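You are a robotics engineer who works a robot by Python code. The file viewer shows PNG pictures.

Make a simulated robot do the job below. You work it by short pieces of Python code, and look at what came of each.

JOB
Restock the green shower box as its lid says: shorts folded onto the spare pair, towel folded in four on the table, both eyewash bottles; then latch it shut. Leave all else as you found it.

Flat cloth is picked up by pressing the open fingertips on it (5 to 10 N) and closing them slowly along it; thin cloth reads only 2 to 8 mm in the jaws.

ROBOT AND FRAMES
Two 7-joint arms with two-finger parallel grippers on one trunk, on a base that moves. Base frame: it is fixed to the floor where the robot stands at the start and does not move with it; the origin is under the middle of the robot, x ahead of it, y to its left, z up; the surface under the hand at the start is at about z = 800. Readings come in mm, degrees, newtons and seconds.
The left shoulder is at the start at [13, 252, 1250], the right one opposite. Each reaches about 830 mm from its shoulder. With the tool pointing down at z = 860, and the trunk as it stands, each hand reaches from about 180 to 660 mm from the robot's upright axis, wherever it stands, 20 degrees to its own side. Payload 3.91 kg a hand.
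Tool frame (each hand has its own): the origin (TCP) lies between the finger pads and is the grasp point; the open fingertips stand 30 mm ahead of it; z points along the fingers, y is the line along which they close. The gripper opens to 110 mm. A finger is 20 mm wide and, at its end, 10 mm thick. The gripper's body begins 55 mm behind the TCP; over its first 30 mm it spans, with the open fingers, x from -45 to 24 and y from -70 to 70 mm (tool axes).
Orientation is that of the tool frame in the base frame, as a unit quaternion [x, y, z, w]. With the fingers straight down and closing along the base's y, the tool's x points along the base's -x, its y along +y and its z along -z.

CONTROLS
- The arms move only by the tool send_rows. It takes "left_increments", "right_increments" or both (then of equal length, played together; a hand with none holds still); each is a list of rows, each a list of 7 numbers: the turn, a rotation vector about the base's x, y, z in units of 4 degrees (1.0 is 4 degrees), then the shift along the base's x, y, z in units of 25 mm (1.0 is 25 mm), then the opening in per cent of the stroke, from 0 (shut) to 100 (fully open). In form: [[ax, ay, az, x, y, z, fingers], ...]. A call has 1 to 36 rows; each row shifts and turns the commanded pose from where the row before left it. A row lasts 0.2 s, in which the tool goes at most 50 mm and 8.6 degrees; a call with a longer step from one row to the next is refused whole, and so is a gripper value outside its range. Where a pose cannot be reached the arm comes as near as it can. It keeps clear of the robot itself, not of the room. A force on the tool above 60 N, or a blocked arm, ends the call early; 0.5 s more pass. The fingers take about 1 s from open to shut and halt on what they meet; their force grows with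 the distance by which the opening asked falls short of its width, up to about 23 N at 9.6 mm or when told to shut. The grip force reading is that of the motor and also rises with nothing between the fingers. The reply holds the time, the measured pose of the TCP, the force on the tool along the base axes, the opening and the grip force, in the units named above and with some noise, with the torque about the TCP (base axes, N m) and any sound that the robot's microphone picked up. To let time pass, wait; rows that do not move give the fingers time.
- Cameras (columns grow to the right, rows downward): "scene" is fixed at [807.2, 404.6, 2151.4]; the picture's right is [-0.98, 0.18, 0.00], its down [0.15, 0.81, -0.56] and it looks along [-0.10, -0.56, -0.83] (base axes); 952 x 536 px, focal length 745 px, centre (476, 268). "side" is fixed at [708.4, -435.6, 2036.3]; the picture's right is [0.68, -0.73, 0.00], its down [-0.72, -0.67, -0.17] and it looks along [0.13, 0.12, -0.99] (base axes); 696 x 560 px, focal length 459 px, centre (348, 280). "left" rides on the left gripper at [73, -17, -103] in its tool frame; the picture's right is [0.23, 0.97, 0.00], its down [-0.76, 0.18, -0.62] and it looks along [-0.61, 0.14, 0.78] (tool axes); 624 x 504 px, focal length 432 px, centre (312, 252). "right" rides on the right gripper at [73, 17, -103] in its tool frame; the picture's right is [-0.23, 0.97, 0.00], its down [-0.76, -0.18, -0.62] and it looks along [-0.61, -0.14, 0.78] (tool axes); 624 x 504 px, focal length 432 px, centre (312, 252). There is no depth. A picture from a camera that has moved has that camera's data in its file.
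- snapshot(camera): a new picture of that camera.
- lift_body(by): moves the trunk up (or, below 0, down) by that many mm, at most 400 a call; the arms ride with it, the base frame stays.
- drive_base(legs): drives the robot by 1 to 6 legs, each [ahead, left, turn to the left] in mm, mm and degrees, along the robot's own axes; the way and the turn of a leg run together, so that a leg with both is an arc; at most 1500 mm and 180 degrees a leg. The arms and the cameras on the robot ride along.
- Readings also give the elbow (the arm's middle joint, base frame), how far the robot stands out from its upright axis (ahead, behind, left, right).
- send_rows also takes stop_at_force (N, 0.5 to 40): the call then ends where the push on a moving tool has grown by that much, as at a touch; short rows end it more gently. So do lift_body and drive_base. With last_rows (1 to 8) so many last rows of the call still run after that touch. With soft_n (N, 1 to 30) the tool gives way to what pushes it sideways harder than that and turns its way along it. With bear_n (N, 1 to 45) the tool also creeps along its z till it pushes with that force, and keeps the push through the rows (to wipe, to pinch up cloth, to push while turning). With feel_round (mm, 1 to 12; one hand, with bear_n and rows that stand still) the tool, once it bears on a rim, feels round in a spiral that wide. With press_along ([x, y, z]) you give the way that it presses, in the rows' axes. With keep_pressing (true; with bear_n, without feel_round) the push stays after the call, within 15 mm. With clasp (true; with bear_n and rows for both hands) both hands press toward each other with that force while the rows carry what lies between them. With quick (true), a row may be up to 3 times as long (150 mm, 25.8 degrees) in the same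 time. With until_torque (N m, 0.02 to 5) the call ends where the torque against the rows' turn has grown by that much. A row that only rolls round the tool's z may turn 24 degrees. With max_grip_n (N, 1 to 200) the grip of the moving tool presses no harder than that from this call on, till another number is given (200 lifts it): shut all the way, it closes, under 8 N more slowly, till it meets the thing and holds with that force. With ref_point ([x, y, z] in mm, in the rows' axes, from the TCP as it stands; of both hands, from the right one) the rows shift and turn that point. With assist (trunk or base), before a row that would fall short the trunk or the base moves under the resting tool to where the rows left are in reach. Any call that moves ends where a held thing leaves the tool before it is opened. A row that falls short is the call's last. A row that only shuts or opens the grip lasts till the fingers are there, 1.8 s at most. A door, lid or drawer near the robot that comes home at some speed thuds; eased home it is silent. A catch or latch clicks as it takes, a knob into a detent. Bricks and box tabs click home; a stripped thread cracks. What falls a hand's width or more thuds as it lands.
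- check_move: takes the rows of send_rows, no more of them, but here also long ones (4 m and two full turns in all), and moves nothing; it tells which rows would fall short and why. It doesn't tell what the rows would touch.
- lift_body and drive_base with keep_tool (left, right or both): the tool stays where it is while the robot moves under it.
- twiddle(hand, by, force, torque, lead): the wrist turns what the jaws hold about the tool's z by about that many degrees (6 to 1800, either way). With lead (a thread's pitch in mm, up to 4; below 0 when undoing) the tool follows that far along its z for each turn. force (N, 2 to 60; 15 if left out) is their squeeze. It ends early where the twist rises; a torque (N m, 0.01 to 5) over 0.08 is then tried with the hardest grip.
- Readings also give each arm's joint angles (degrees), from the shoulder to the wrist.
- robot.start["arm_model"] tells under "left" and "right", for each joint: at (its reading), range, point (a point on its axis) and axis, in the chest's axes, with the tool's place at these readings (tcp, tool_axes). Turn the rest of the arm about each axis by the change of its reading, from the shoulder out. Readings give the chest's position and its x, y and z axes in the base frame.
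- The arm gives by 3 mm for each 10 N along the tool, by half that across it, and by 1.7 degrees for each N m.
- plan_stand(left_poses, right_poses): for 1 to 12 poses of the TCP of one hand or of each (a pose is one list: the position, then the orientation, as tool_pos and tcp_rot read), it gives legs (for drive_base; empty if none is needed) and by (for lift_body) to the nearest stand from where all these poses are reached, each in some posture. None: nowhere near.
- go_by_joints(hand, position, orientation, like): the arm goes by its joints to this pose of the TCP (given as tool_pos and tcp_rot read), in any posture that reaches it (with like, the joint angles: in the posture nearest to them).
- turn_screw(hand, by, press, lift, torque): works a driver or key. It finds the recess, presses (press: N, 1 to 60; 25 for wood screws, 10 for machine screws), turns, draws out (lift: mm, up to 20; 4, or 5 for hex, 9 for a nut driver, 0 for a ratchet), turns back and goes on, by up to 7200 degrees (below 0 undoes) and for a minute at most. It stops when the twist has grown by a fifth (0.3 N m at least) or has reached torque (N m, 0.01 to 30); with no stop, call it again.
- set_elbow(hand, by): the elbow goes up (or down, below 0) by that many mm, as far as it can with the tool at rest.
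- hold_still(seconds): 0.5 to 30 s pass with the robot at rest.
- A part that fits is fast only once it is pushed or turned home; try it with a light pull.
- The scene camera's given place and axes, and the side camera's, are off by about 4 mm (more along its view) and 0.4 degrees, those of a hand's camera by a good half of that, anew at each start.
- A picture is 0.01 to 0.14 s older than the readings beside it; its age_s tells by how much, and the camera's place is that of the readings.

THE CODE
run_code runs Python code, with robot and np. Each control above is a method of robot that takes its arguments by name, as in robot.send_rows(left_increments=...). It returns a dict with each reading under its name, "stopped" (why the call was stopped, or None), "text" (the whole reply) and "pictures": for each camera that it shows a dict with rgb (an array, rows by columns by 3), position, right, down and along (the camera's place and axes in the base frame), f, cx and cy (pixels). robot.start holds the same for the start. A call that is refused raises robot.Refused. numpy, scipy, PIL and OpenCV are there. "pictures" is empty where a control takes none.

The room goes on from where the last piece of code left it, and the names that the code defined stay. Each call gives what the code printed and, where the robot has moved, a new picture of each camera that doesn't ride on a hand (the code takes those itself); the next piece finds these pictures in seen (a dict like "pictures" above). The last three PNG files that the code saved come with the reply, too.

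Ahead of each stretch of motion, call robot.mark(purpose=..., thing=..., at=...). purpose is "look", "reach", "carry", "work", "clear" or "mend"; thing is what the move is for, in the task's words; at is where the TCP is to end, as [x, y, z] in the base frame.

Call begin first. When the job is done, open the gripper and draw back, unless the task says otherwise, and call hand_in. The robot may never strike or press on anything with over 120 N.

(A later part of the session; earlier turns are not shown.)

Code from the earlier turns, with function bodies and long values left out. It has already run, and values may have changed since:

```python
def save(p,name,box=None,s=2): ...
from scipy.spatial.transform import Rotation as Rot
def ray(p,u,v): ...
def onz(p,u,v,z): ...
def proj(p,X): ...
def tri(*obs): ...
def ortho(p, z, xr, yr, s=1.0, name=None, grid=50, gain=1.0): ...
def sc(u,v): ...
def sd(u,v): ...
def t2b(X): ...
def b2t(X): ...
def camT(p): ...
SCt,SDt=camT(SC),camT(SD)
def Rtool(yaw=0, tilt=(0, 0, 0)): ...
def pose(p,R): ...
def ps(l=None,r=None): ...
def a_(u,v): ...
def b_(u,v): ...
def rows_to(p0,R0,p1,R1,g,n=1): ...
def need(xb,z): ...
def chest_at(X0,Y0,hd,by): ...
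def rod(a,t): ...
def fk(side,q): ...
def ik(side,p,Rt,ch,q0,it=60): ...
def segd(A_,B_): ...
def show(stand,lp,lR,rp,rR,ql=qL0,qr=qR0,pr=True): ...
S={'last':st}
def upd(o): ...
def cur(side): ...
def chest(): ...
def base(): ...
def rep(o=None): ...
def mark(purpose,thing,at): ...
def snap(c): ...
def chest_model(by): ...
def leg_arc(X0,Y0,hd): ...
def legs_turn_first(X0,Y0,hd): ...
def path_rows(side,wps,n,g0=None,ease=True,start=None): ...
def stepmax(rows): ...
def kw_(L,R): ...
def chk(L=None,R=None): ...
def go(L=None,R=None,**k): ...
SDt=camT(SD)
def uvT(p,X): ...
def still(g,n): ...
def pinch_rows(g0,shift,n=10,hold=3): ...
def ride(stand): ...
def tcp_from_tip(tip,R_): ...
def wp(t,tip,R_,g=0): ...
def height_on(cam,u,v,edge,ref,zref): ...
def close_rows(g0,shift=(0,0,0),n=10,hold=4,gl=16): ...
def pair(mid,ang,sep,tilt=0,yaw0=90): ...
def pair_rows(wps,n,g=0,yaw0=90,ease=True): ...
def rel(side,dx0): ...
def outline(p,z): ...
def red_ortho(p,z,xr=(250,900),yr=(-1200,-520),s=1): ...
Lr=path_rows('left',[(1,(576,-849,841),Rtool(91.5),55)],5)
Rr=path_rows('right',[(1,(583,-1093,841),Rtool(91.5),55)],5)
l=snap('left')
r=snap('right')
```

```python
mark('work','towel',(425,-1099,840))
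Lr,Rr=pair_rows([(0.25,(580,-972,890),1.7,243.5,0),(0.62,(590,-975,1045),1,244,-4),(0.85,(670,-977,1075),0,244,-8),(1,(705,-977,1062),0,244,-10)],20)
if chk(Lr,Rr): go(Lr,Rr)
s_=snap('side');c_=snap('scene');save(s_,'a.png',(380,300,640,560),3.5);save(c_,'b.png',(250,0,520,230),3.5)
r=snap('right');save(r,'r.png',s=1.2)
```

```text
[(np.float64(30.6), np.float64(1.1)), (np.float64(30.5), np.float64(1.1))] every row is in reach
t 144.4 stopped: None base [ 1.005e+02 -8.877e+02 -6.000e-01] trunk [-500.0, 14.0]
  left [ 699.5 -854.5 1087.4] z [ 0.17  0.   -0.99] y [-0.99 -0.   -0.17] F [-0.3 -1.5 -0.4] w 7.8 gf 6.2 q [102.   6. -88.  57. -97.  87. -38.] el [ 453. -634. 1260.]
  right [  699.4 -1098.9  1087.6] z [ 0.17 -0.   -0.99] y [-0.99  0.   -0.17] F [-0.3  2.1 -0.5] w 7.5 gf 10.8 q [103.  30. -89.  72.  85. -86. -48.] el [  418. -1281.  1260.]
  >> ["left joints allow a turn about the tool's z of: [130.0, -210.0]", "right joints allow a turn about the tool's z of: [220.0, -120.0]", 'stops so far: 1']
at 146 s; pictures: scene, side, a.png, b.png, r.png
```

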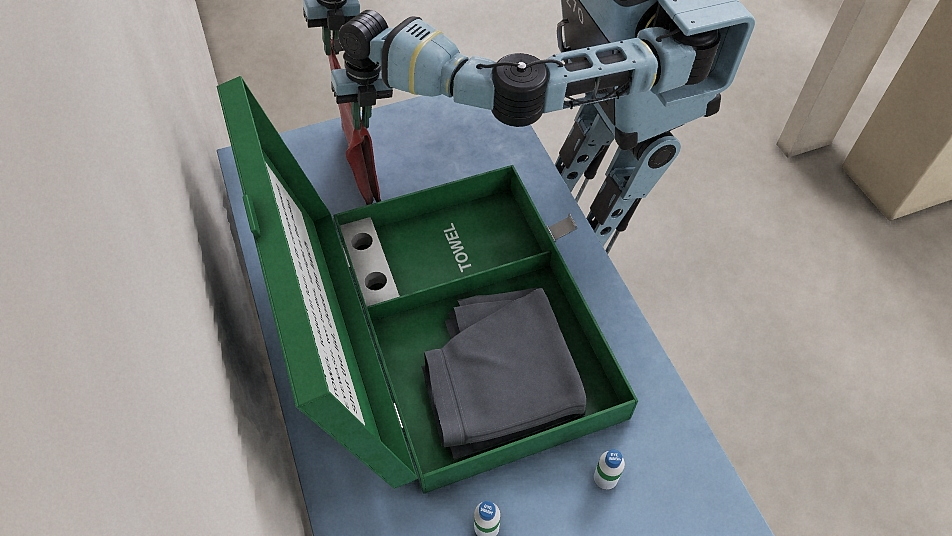

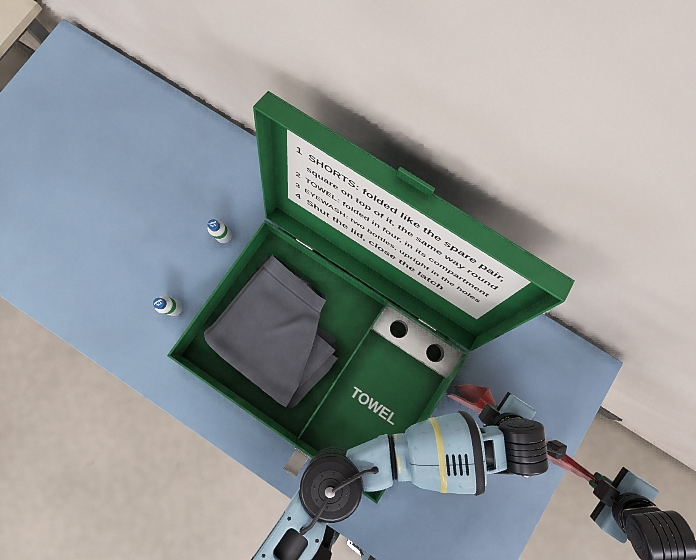

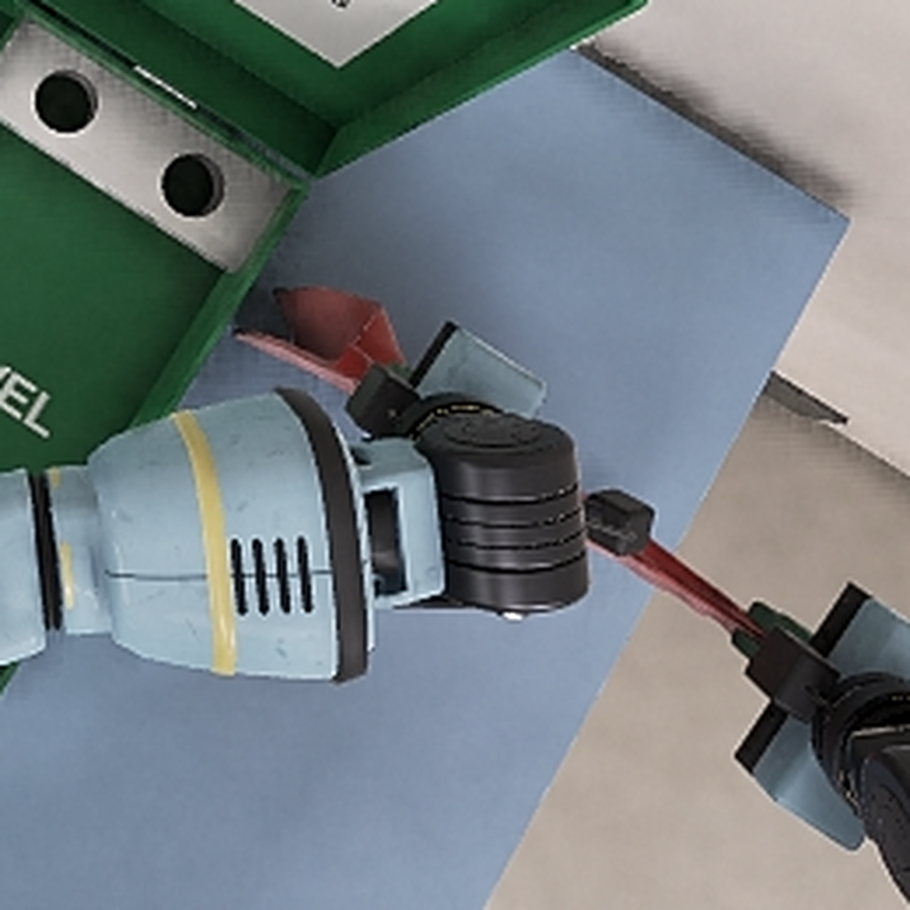

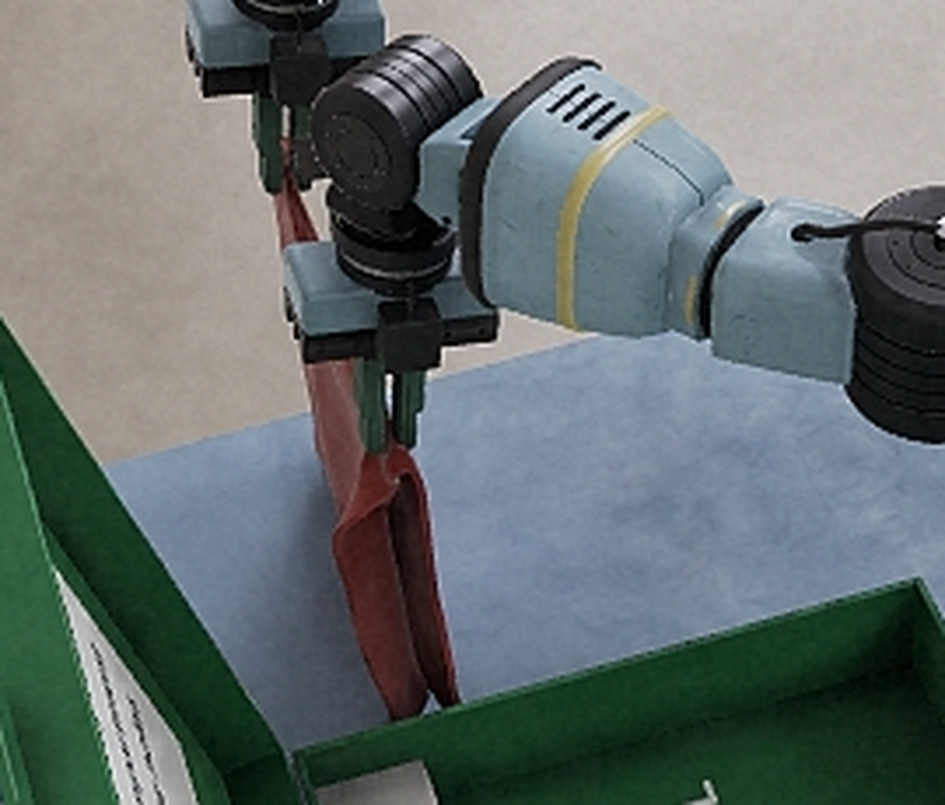

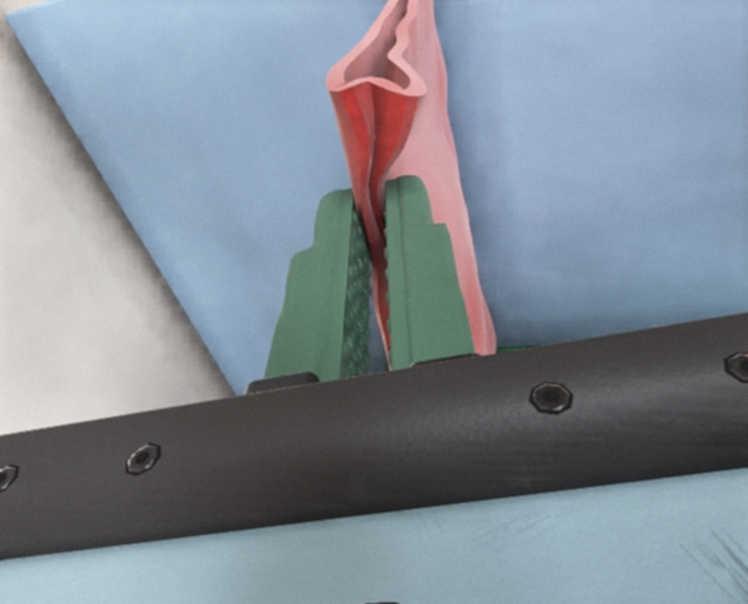

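```python
Lr,Rr=pair_rows([(0.12,(682,-977,1036),0,243,-11),(0.3,(632,-977,995),0,243,-14),(0.55,(560,-977,930),0,243,-19),(0.8,(490,-977,862),0,243,-24),(0.93,(455,-977,826),0,243,-25),(1,(432,-977,817),0,243,-25)],19)
if chk(Lr,Rr): go(Lr,Rr)
s_=snap('side');c_=snap('scene');ortho(s_,808,(330,760),(-1180,-760),2,'a.png',50,1.1);ortho(c_,808,(330,760),(-1180,-760),2,'b.png',50,1.1)
r=snap('right');save(r,'r.png',s=1.2)
```

```text
[(np.float64(26.5), np.float64(1.3)), (np.float64(26.5), np.float64(1.3))] every row is in reach
t 152.4 stopped: None base [ 1.005e+02 -8.877e+02 -6.000e-01] trunk [-500.0, 14.0]
  left [ 418.7 -855.9  844.7] z [ 0.42 -0.   -0.91] y [-0.91  0.   -0.42] F [-0.3  0.1 -0.2] w 7.5 gf 4.9 q [  78.   16. -113.  117. -148.   85.   24.] el [ 417. -571. 1108.]
  right [  419.3 -1099.    844.8] z [ 0.43 -0.   -0.9 ] y [-0.9   0.   -0.43] F [-0.3  0.5 -0.3] w 7.5 gf 10.4 q [  70.   52. -108.  131.   20.  -74.    6.] el [  306. -1385.  1125.]
  >> ["left joints allow a turn about the tool's z of: [230.0, -170.0]", "right joints allow a turn about the tool's z of: [260.0, -210.0]", 'stops so far: 1']
at 152 s; pictures: scene, side, a.png, b.png, r.png
```

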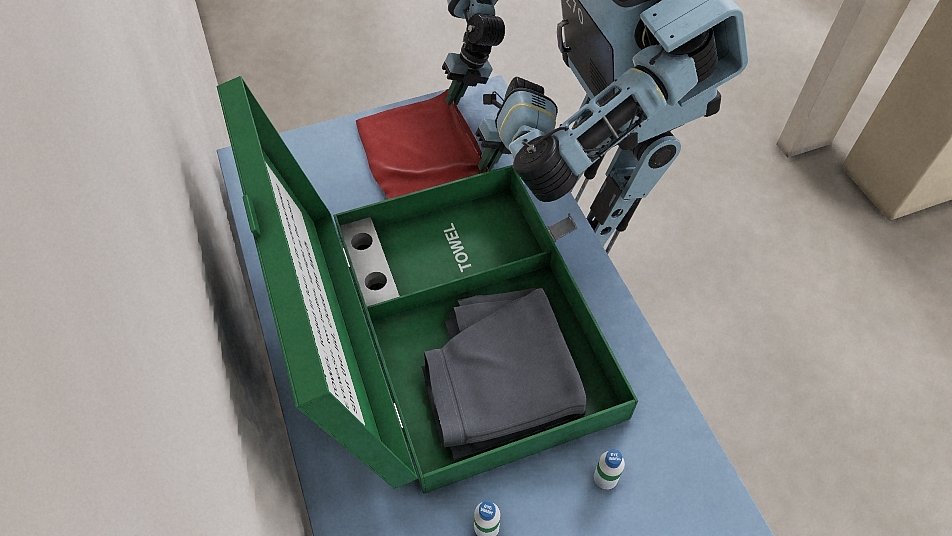

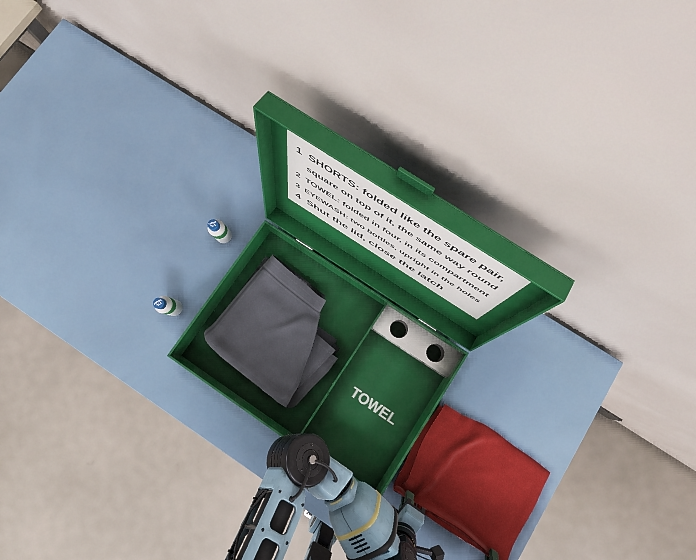

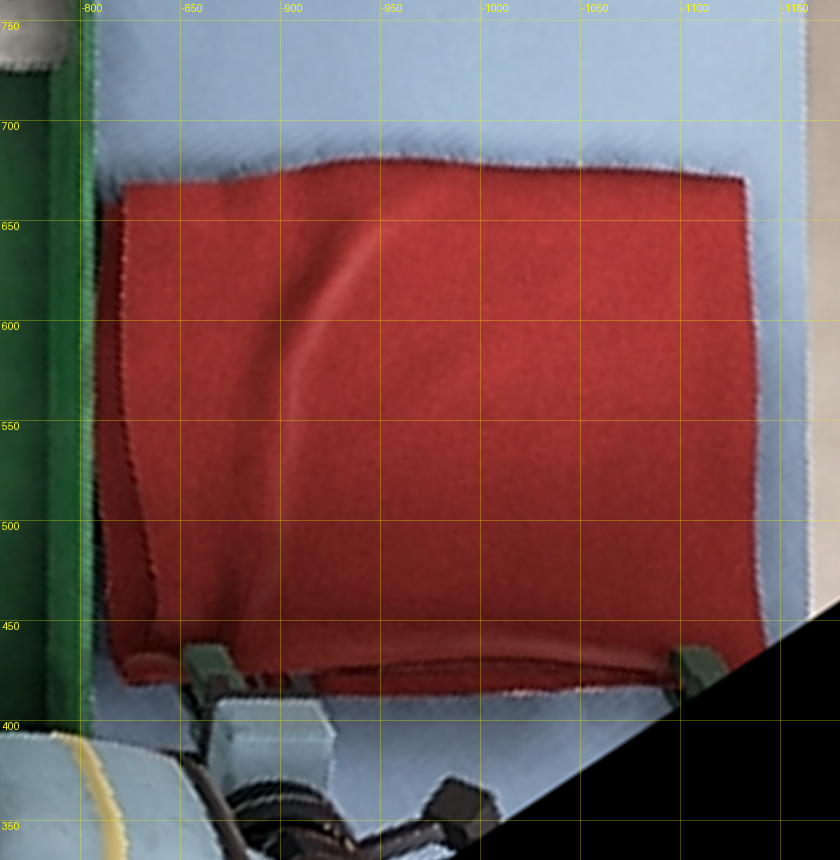

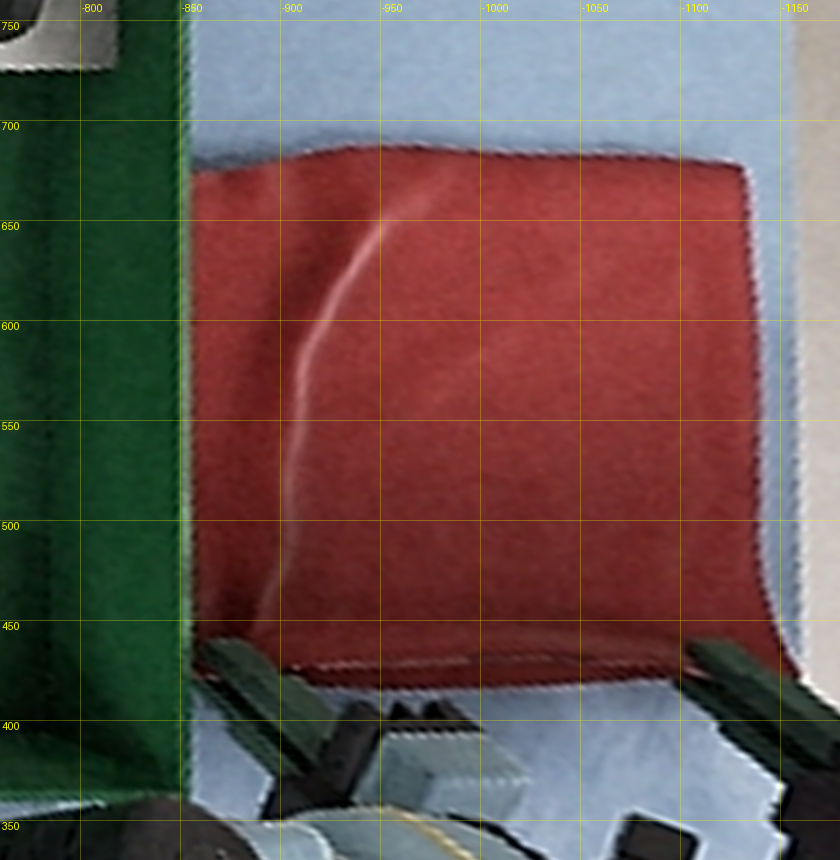

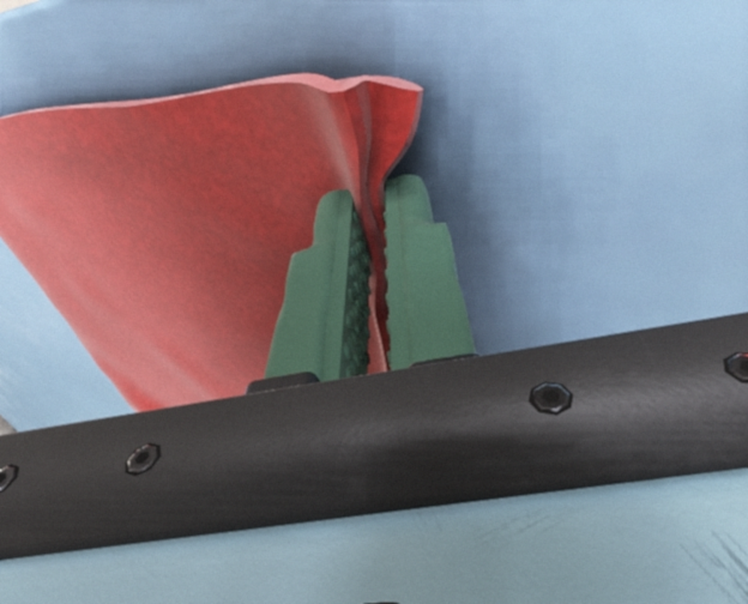

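```python
mark('reach','towel',(635,-973,836))
pL,RL=cur('left');pR,RR=cur('right')
Lr=path_rows('left',[(0.08,pL+[-8,0,1],RL,24),(0.18,pL+[-27,0,2],RL,28),(0.32,pL+[-30,-6,50],Rtool(88,(0,-18,0)),40),(0.65,(425,-915,935),Rtool(40),60),(1,(452,-973,915),Rtool(0),64)],22,g0=12,ease=False)
Rr=path_rows('right',[(0.08,pR+[-8,0,1],RR,24),(0.18,pR+[-27,0,2],RR,28),(0.32,pR+[-25,-3,50],Rtool(88,(0,-18,0)),40),(0.65,(575,-1085,940),Rtool(40),60),(1,(635,-973,915),Rtool(0),64)],22,g0=12,ease=False)
if chk(Lr,Rr): go(Lr,Rr)
s_=snap('side');c_=snap('scene');l=snap('left');r=snap('right')
ortho(s_,808,(330,760),(-1180,-760),2,'a.png',50,1.1);ortho(l,808,(330,760),(-1180,-760),2,'l.png',50,1.1);ortho(r,808,(330,760),(-1180,-760),2,'r.png',50,1.1)
```

```text
[(np.float64(20.6), np.float64(7.0)), (np.float64(34.4), np.float64(7.0))] every row is in reach
t 157.4 stopped: None base [ 1.005e+02 -8.877e+02 -6.000e-01] trunk [-500.0, 14.0]
  left [ 452.5 -973.   914.7] z [-0. -0. -1.] y [ 0.  1. -0.] F [-0.2  0.   0. ] w 71.3 gf 0.0 q [  91.   -1. -104.   90. -100.   76.  -86.] el [ 445. -674. 1183.]
  right [ 634.7 -973.5  915.4] z [ 0.  0. -1.] y [0. 1. 0.] F [-0.3 -0.  -0.3] w 71.3 gf 0.0 q [ 83.  15. -86.  69.  74. -83.  54.] el [  430. -1201.  1150.]
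  >> ["left joints allow a turn about the tool's z of: [80.0, -280.0]", "right joints allow a turn about the tool's z of: [120.0, -220.0]", 'stops so far: 1']
at 157 s; pictures: scene, side, a.png, l.png, r.png
```

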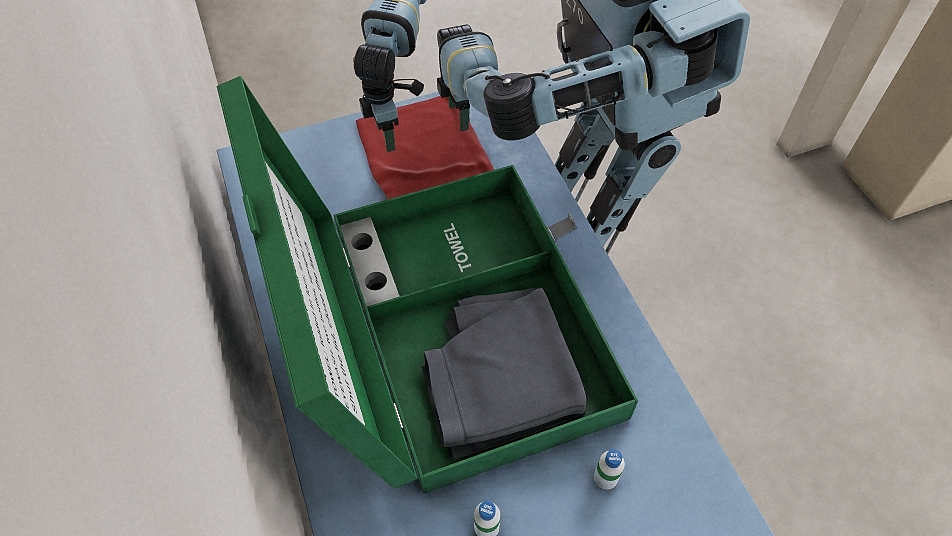

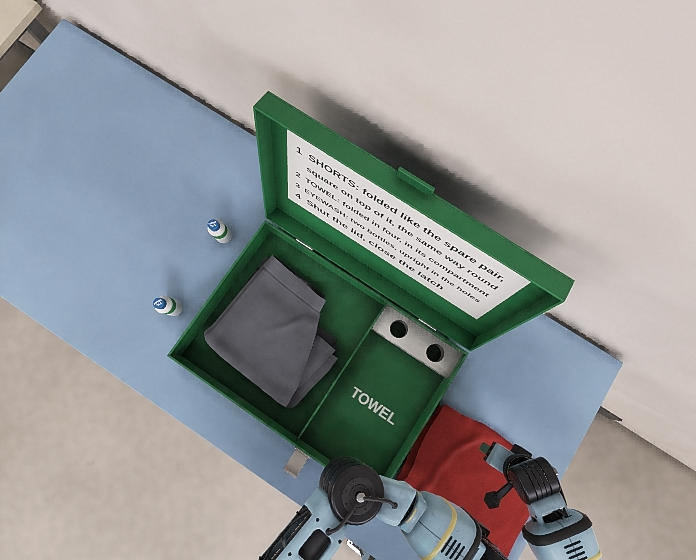

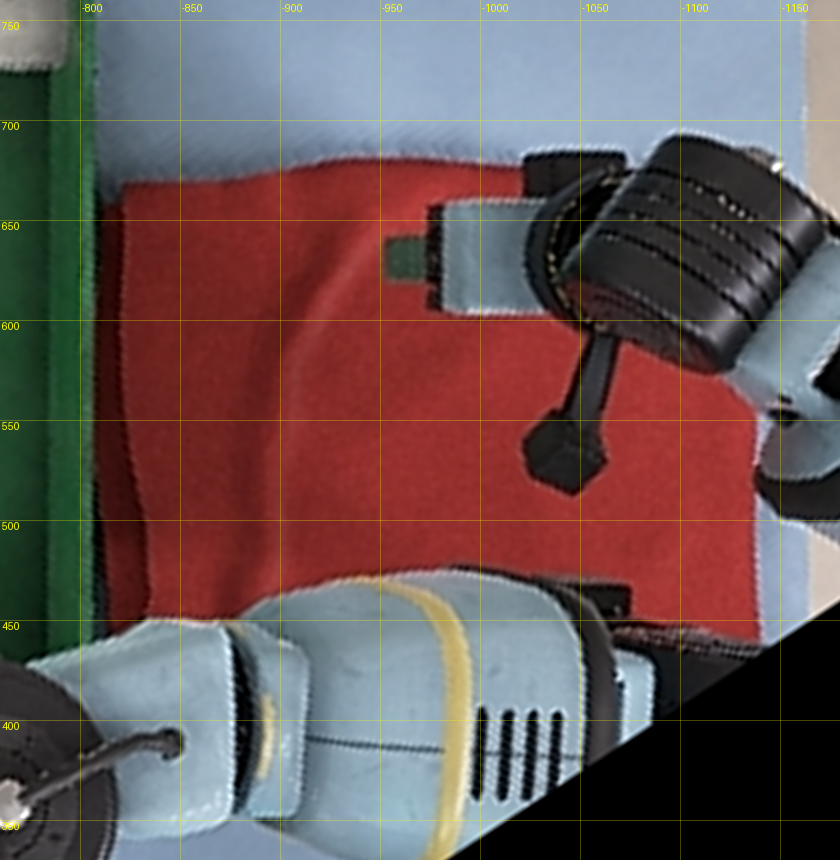

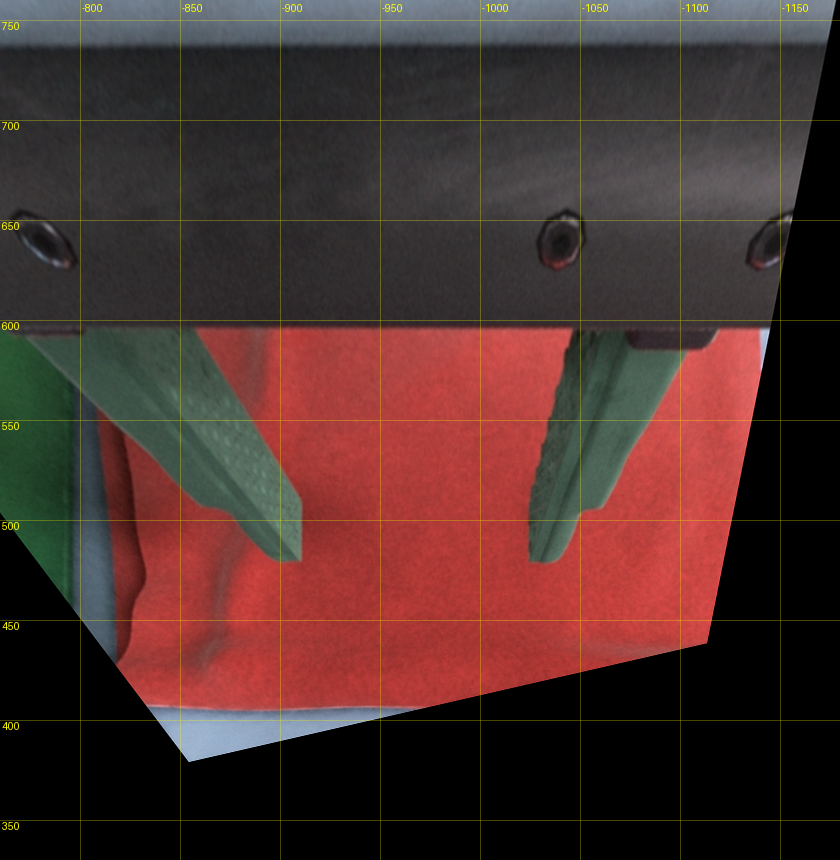

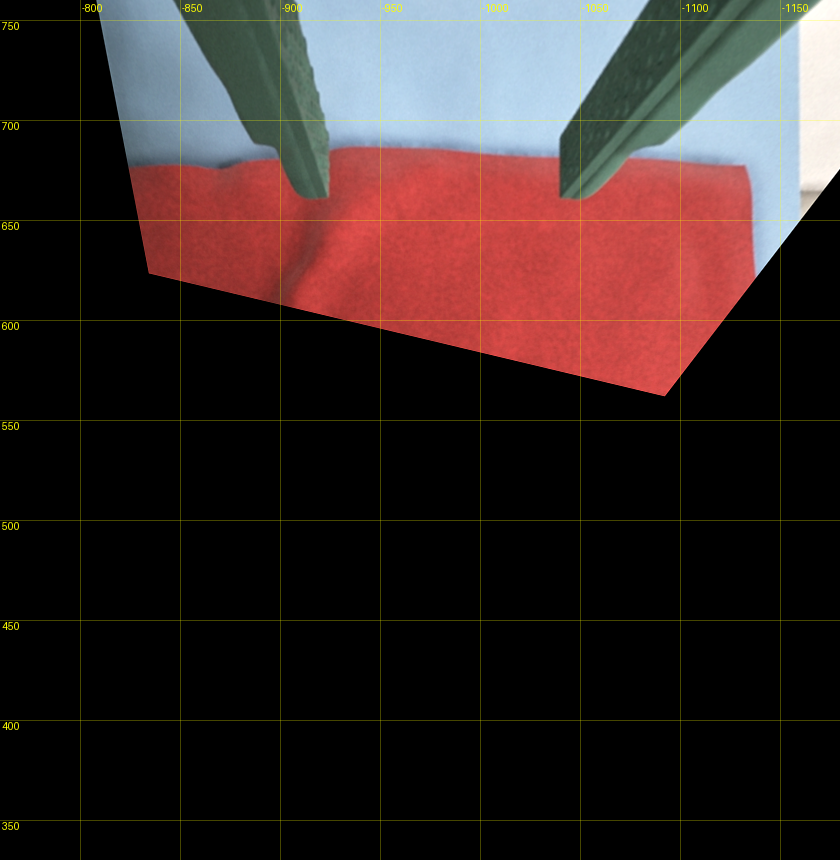

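```python
Lr=path_rows('left',[(0.6,(446,-978,865),Rtool(2),52),(1,(446,-978,843),Rtool(2),52)],6)
Rr=path_rows('right',[(0.6,(636,-971,865),Rtool(2),52),(1,(636,-971,843),Rtool(2),52)],6)
if chk(Lr,Rr):
    go(Lr,Rr)
    mark('work','towel',(636,-971,837))
    o=go(still(52,4),still(52,4),bear_n=7)
    if min(o['left_wrist_force'][2],o['right_wrist_force'][2])>4:
        o=go(close_rows(52,n=8,hold=2,gl=17),close_rows(52,n=8,hold=2,gl=17),bear_n=7)
s_=snap('side');l=snap('left');r=snap('right');save(l,'l.png',s=1.2);save(r,'r.png',s=1.2);ortho(s_,808,(330,760),(-1180,-760),2,'a.png',50,1.1)
```

```text
[(np.float64(15.9), np.float64(0.7)), (np.float64(16.0), np.float64(0.7))] every row is in reach
t 159.2 stopped: None base [ 1.005e+02 -8.877e+02 -6.000e-01] trunk [-500.0, 14.0]
  left [ 445.7 -977.9  842.9] z [ 0. -0. -1.] y [-0.04  1.   -0.  ] F [-0.2  0.2  0. ] w 56.3 gf 0.1 q [  84.   -4. -109.   83. -106.   71.  -85.] el [ 432. -688. 1141.]
  right [ 636.  -971.   842.7] z [-0.  0. -1.] y [-0.03  1.    0.  ] F [-0.3  0.1  0.4] w 56.3 gf 0.1 q [ 77.  11. -87.  59.  71. -76.  47.] el [  421. -1176.  1114.]
  >> ["left joints allow a turn about the tool's z of: [90.0, -280.0]", "right joints allow a turn about the tool's z of: [130.0, -220.0]", 'stops so far: 1']
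t 160.2 stopped: None base [ 1.005e+02 -8.877e+02 -6.000e-01] trunk [-500.0, 14.0]
  left [ 445.6 -978.1  838.8] z [ 0. -0. -1.] y [-0.04  1.   -0.  ] F [0.9 1.2 6.3] w 56.3 gf 0.0 q [  83.   -4. -110.   82. -106.   70.  -85.] el [ 431. -689. 1139.]
  right [ 636.1 -970.9  839.1] z [ 0.  0. -1.] y [-0.03  1.    0.  ] F [-0.9 -0.6  6.9] w 56.3 gf 0.0 q [ 76.  11. -87.  58.  71. -76.  47.] el [  420. -1174.  1113.]
  >> ["left joints allow a turn about the tool's z of: [90.0, -280.0]", "right joints allow a turn about the tool's z of: [130.0, -220.0]", 'stops so far: 1']
t 164.6 stopped: None base [ 1.005e+02 -8.877e+02 -6.000e-01] trunk [-500.0, 14.0]
  left [ 445.8 -978.6  839.8] z [ 0.01 -0.01 -1.  ] y [-0.04  1.   -0.01] F [0.3 0.5 7.9] w 9.9 gf 20.8 q [  83.   -4. -110.   83. -106.   70.  -85.] el [ 431. -689. 1139.]
  right [ 636.  -970.5  838.9] z [ 0.01  0.   -1.  ] y [-0.03  1.    0.  ] F [-1.4 -0.6  7.5] w 10.7 gf 21.5 q [ 76.  11. -87.  58.  70. -76.  47.] el [  420. -1175.  1112.]
  >> ["left joints allow a turn about the tool's z of: [90.0, -280.0]", "right joints allow a turn about the tool's z of: [130.0, -220.0]", 'stops so far: 1']
at 165 s; pictures: scene, side, l.png, r.png, a.png
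```

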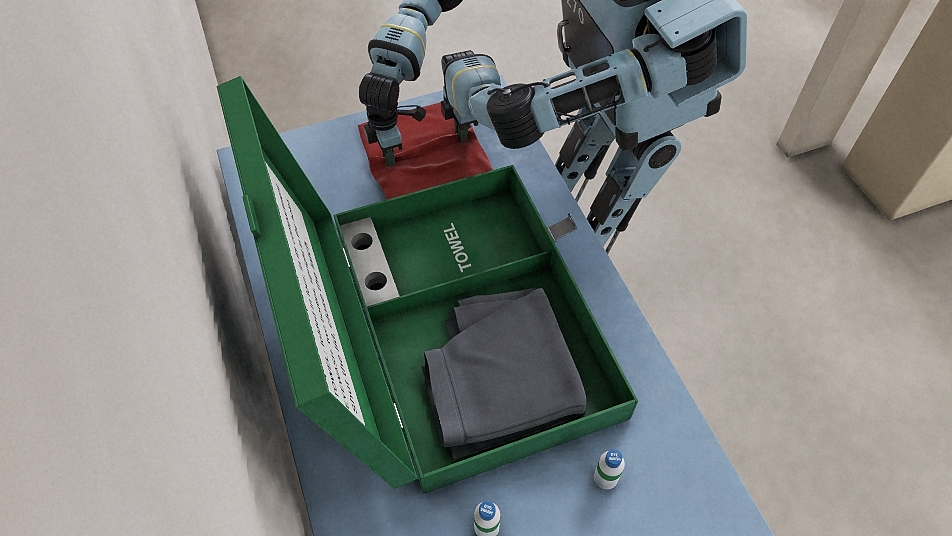

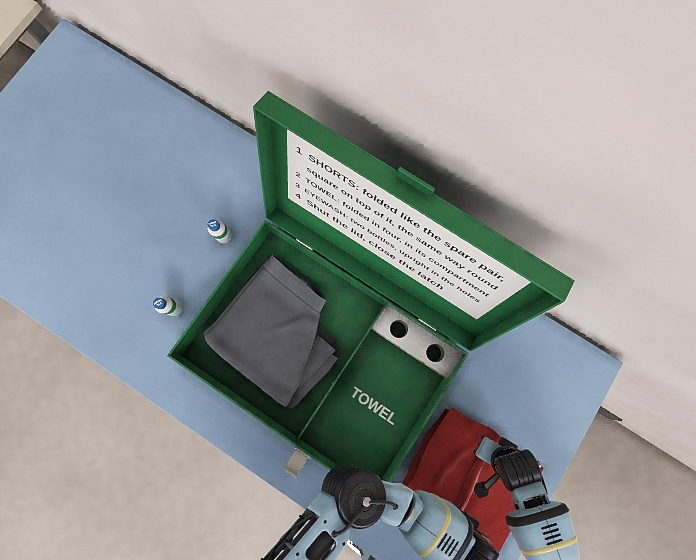

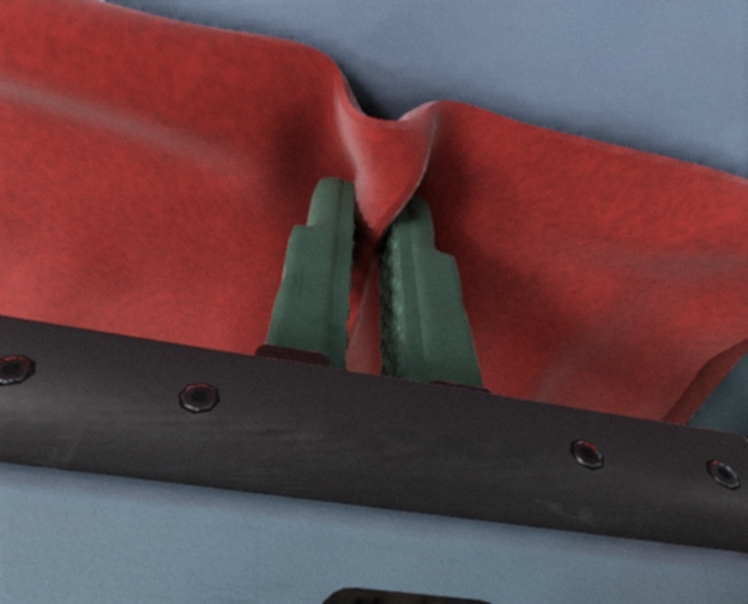

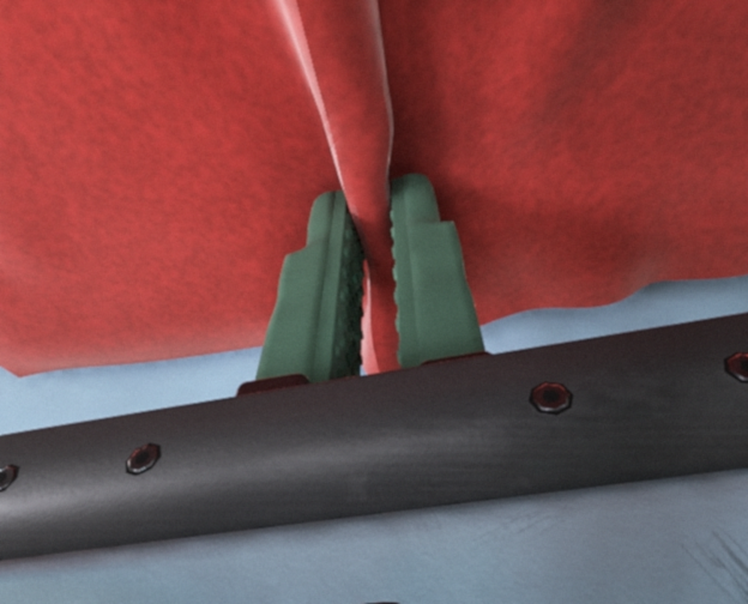

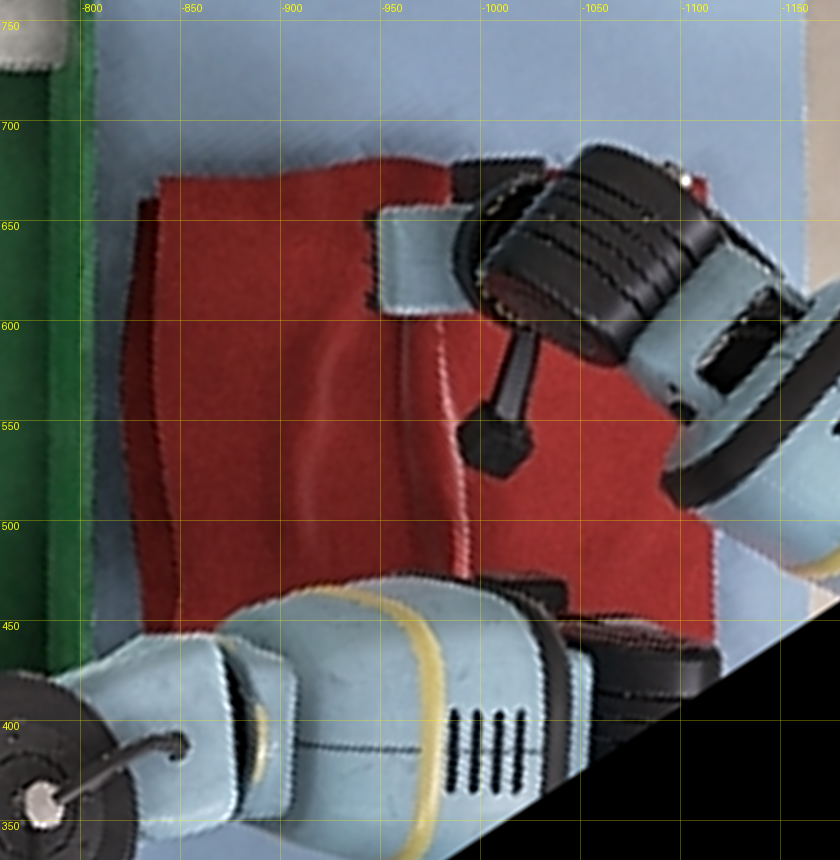

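```python
def fb_rows(wps,n,g=0):
    L=[];R=[]
    for t,mid,ang,sep,tilt in wps:
        a=np.radians(ang);v=np.array([np.cos(a),np.sin(a),0])*sep/2
        R_=Rot.from_euler('z',ang,degrees=True)*Rtool(0,(tilt,0,0))
        L.append(wp(t,np.array(mid,float)-v,R_,g));R.append(wp(t,np.array(mid,float)+v,R_,g))
    return path_rows('left',L,n),path_rows('right',R,n)
Lr,Rr=fb_rows([(0.3,(541,-975,880),2.3,190,0),(0.62,(543,-990,965),1,190.5,0),(0.88,(545,-1068,975),0,190.5,-4),(1,(545,-1088,958),0,190.5,-5)],15)
if chk(Lr,Rr): go(Lr,Rr)
c_=snap('scene');save(c_,'b.png',(300,0,560,220),3.5)
l=snap('left');save(l,'l.png',s=1.2)
```

```text
[(np.float64(27.3), np.float64(1.3)), (np.float64(27.5), np.float64(1.3))] every row is in reach
t 168.1 stopped: None base [ 1.005e+02 -8.877e+02 -6.000e-01] trunk [-500.0, 14.0]
  left [  450.  -1084.7   984. ] z [-0.   -0.08 -1.  ] y [ 0.    1.   -0.08] F [ 0.9  0.4 -0.5] w 8.7 gf 18.2 q [ 94. -17. -97.  73. -94.  79. -89.] el [ 425. -764. 1210.]
  right [  640.  -1085.6   984.1] z [-0.01 -0.09 -1.  ] y [-0.01  1.   -0.09] F [-0.8  0.2 -0.6] w 10.4 gf 21.1 q [ 88.  29. -83.  78.  76. -93.  48.] el [  414. -1277.  1185.]
  >> ["left joints allow a turn about the tool's z of: [80.0, -260.0]", "right joints allow a turn about the tool's z of: [130.0, -220.0]", 'stops so far: 1']
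at 169 s; pictures: scene, side, b.png, l.png
```

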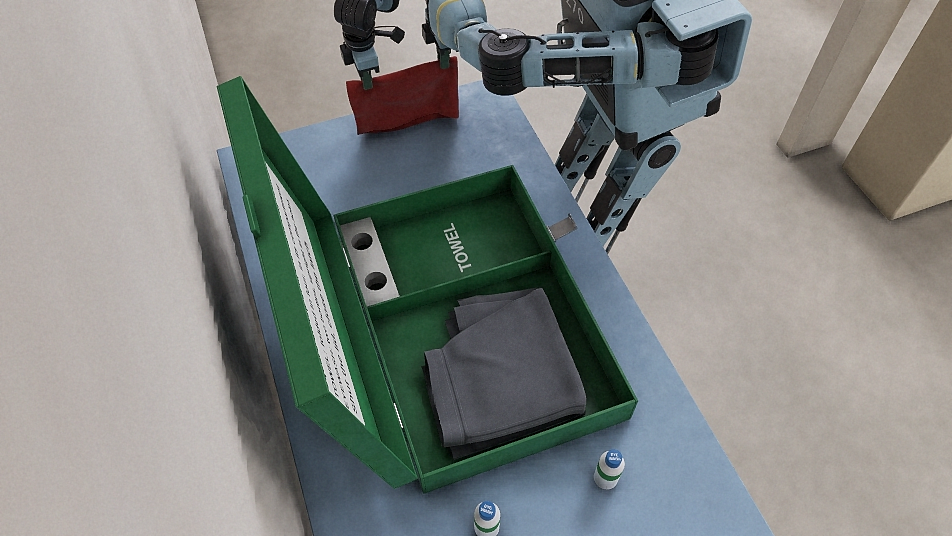

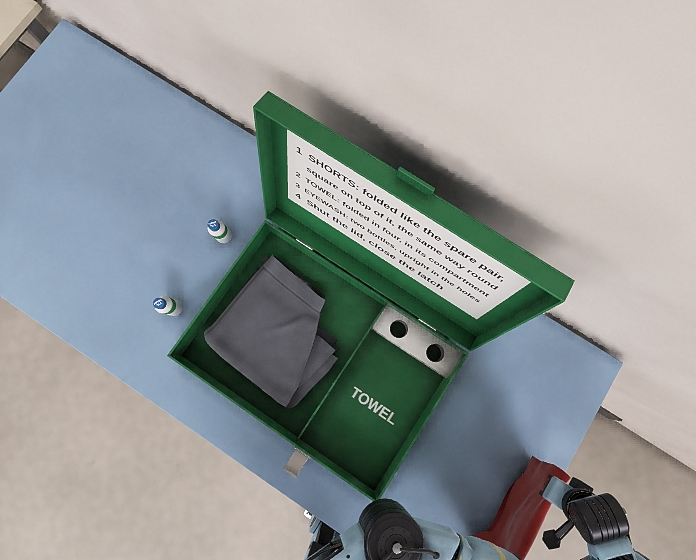

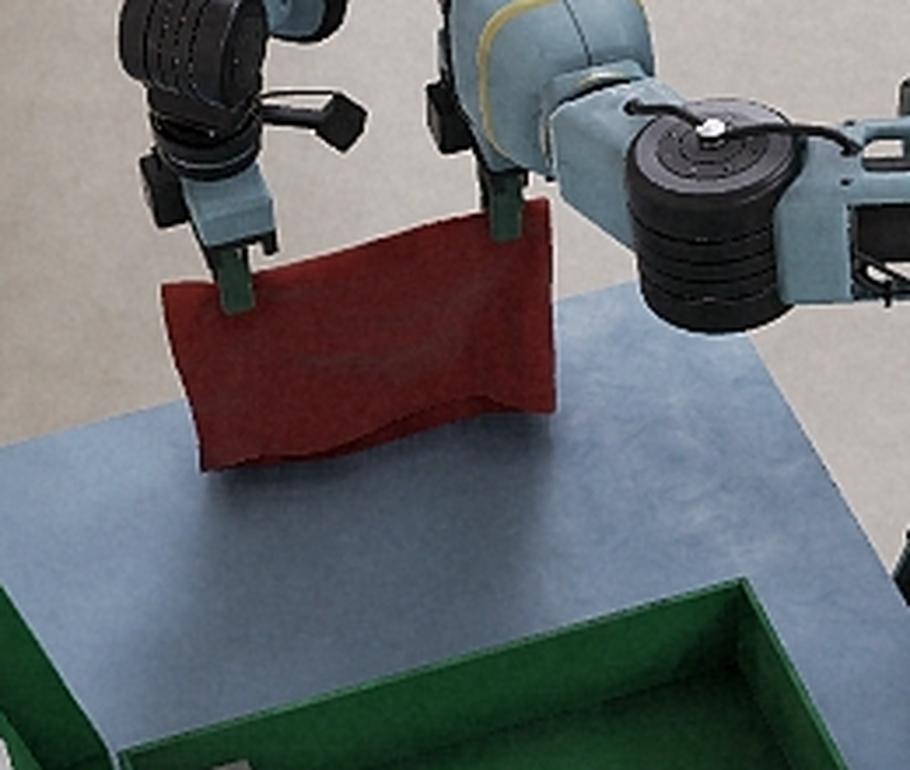

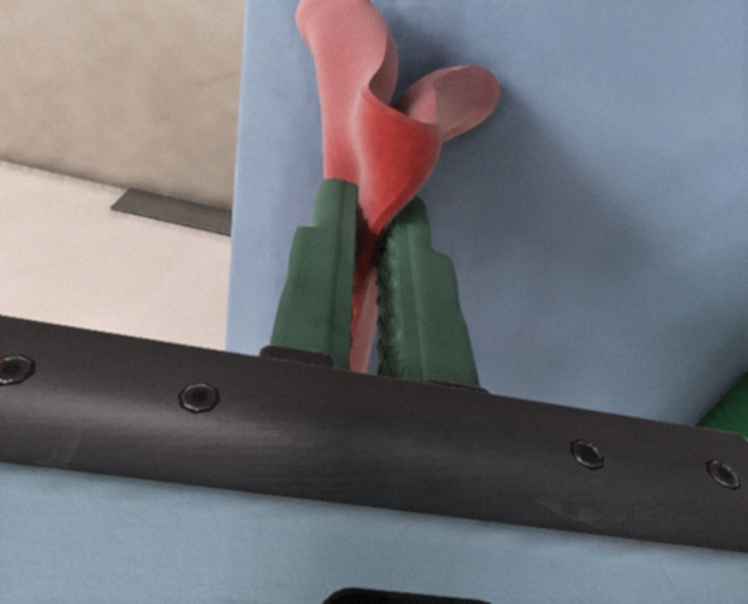

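```python
Lr,Rr=fb_rows([(0.15,(545,-1065,938),0,190,-7),(0.4,(545,-1010,917),0,190,-11),(0.65,(545,-962,880),0,190,-14),(0.88,(545,-925,836),0,190,-16),(1,(545,-908,823),0,190,-16)],14)
if chk(Lr,Rr): go(Lr,Rr)
s_=snap('side');c_=snap('scene');ortho(s_,812,(330,760),(-1180,-760),2,'a.png',50,1.1);ortho(c_,812,(330,760),(-1180,-760),2,'b.png',50,1.1)
l=snap('left');save(l,'l.png',s=1.2)
```

```text
[(np.float64(22.4), np.float64(1.3)), (np.float64(22.4), np.float64(1.3))] every row is in reach
t 173.0 stopped: None base [ 1.005e+02 -8.877e+02 -6.000e-01] trunk [-500.0, 14.0]
  left [ 449.8 -900.   852.3] z [-0.   -0.28 -0.96] y [ 0.    0.96 -0.28] F [ 0.2 -0.   0.4] w 8.7 gf 17.7 q [  82.   19. -107.  103. -113.   56.  -89.] el [ 425. -557. 1137.]
  right [ 639.3 -900.3  851.6] z [ 0.   -0.27 -0.96] y [ 0.    0.96 -0.27] F [-0.6 -0.1  0.2] w 10.4 gf 21.3 q [ 79. -14. -92.  29.  65. -85.  47.] el [  410. -1032.  1129.]
  >> ["left joints allow a turn about the tool's z of: [90.0, -310.0]", "right joints allow a turn about the tool's z of: [130.0, -220.0]", 'stops so far: 1']
at 173 s; pictures: scene, side, a.png, b.png, l.png
```

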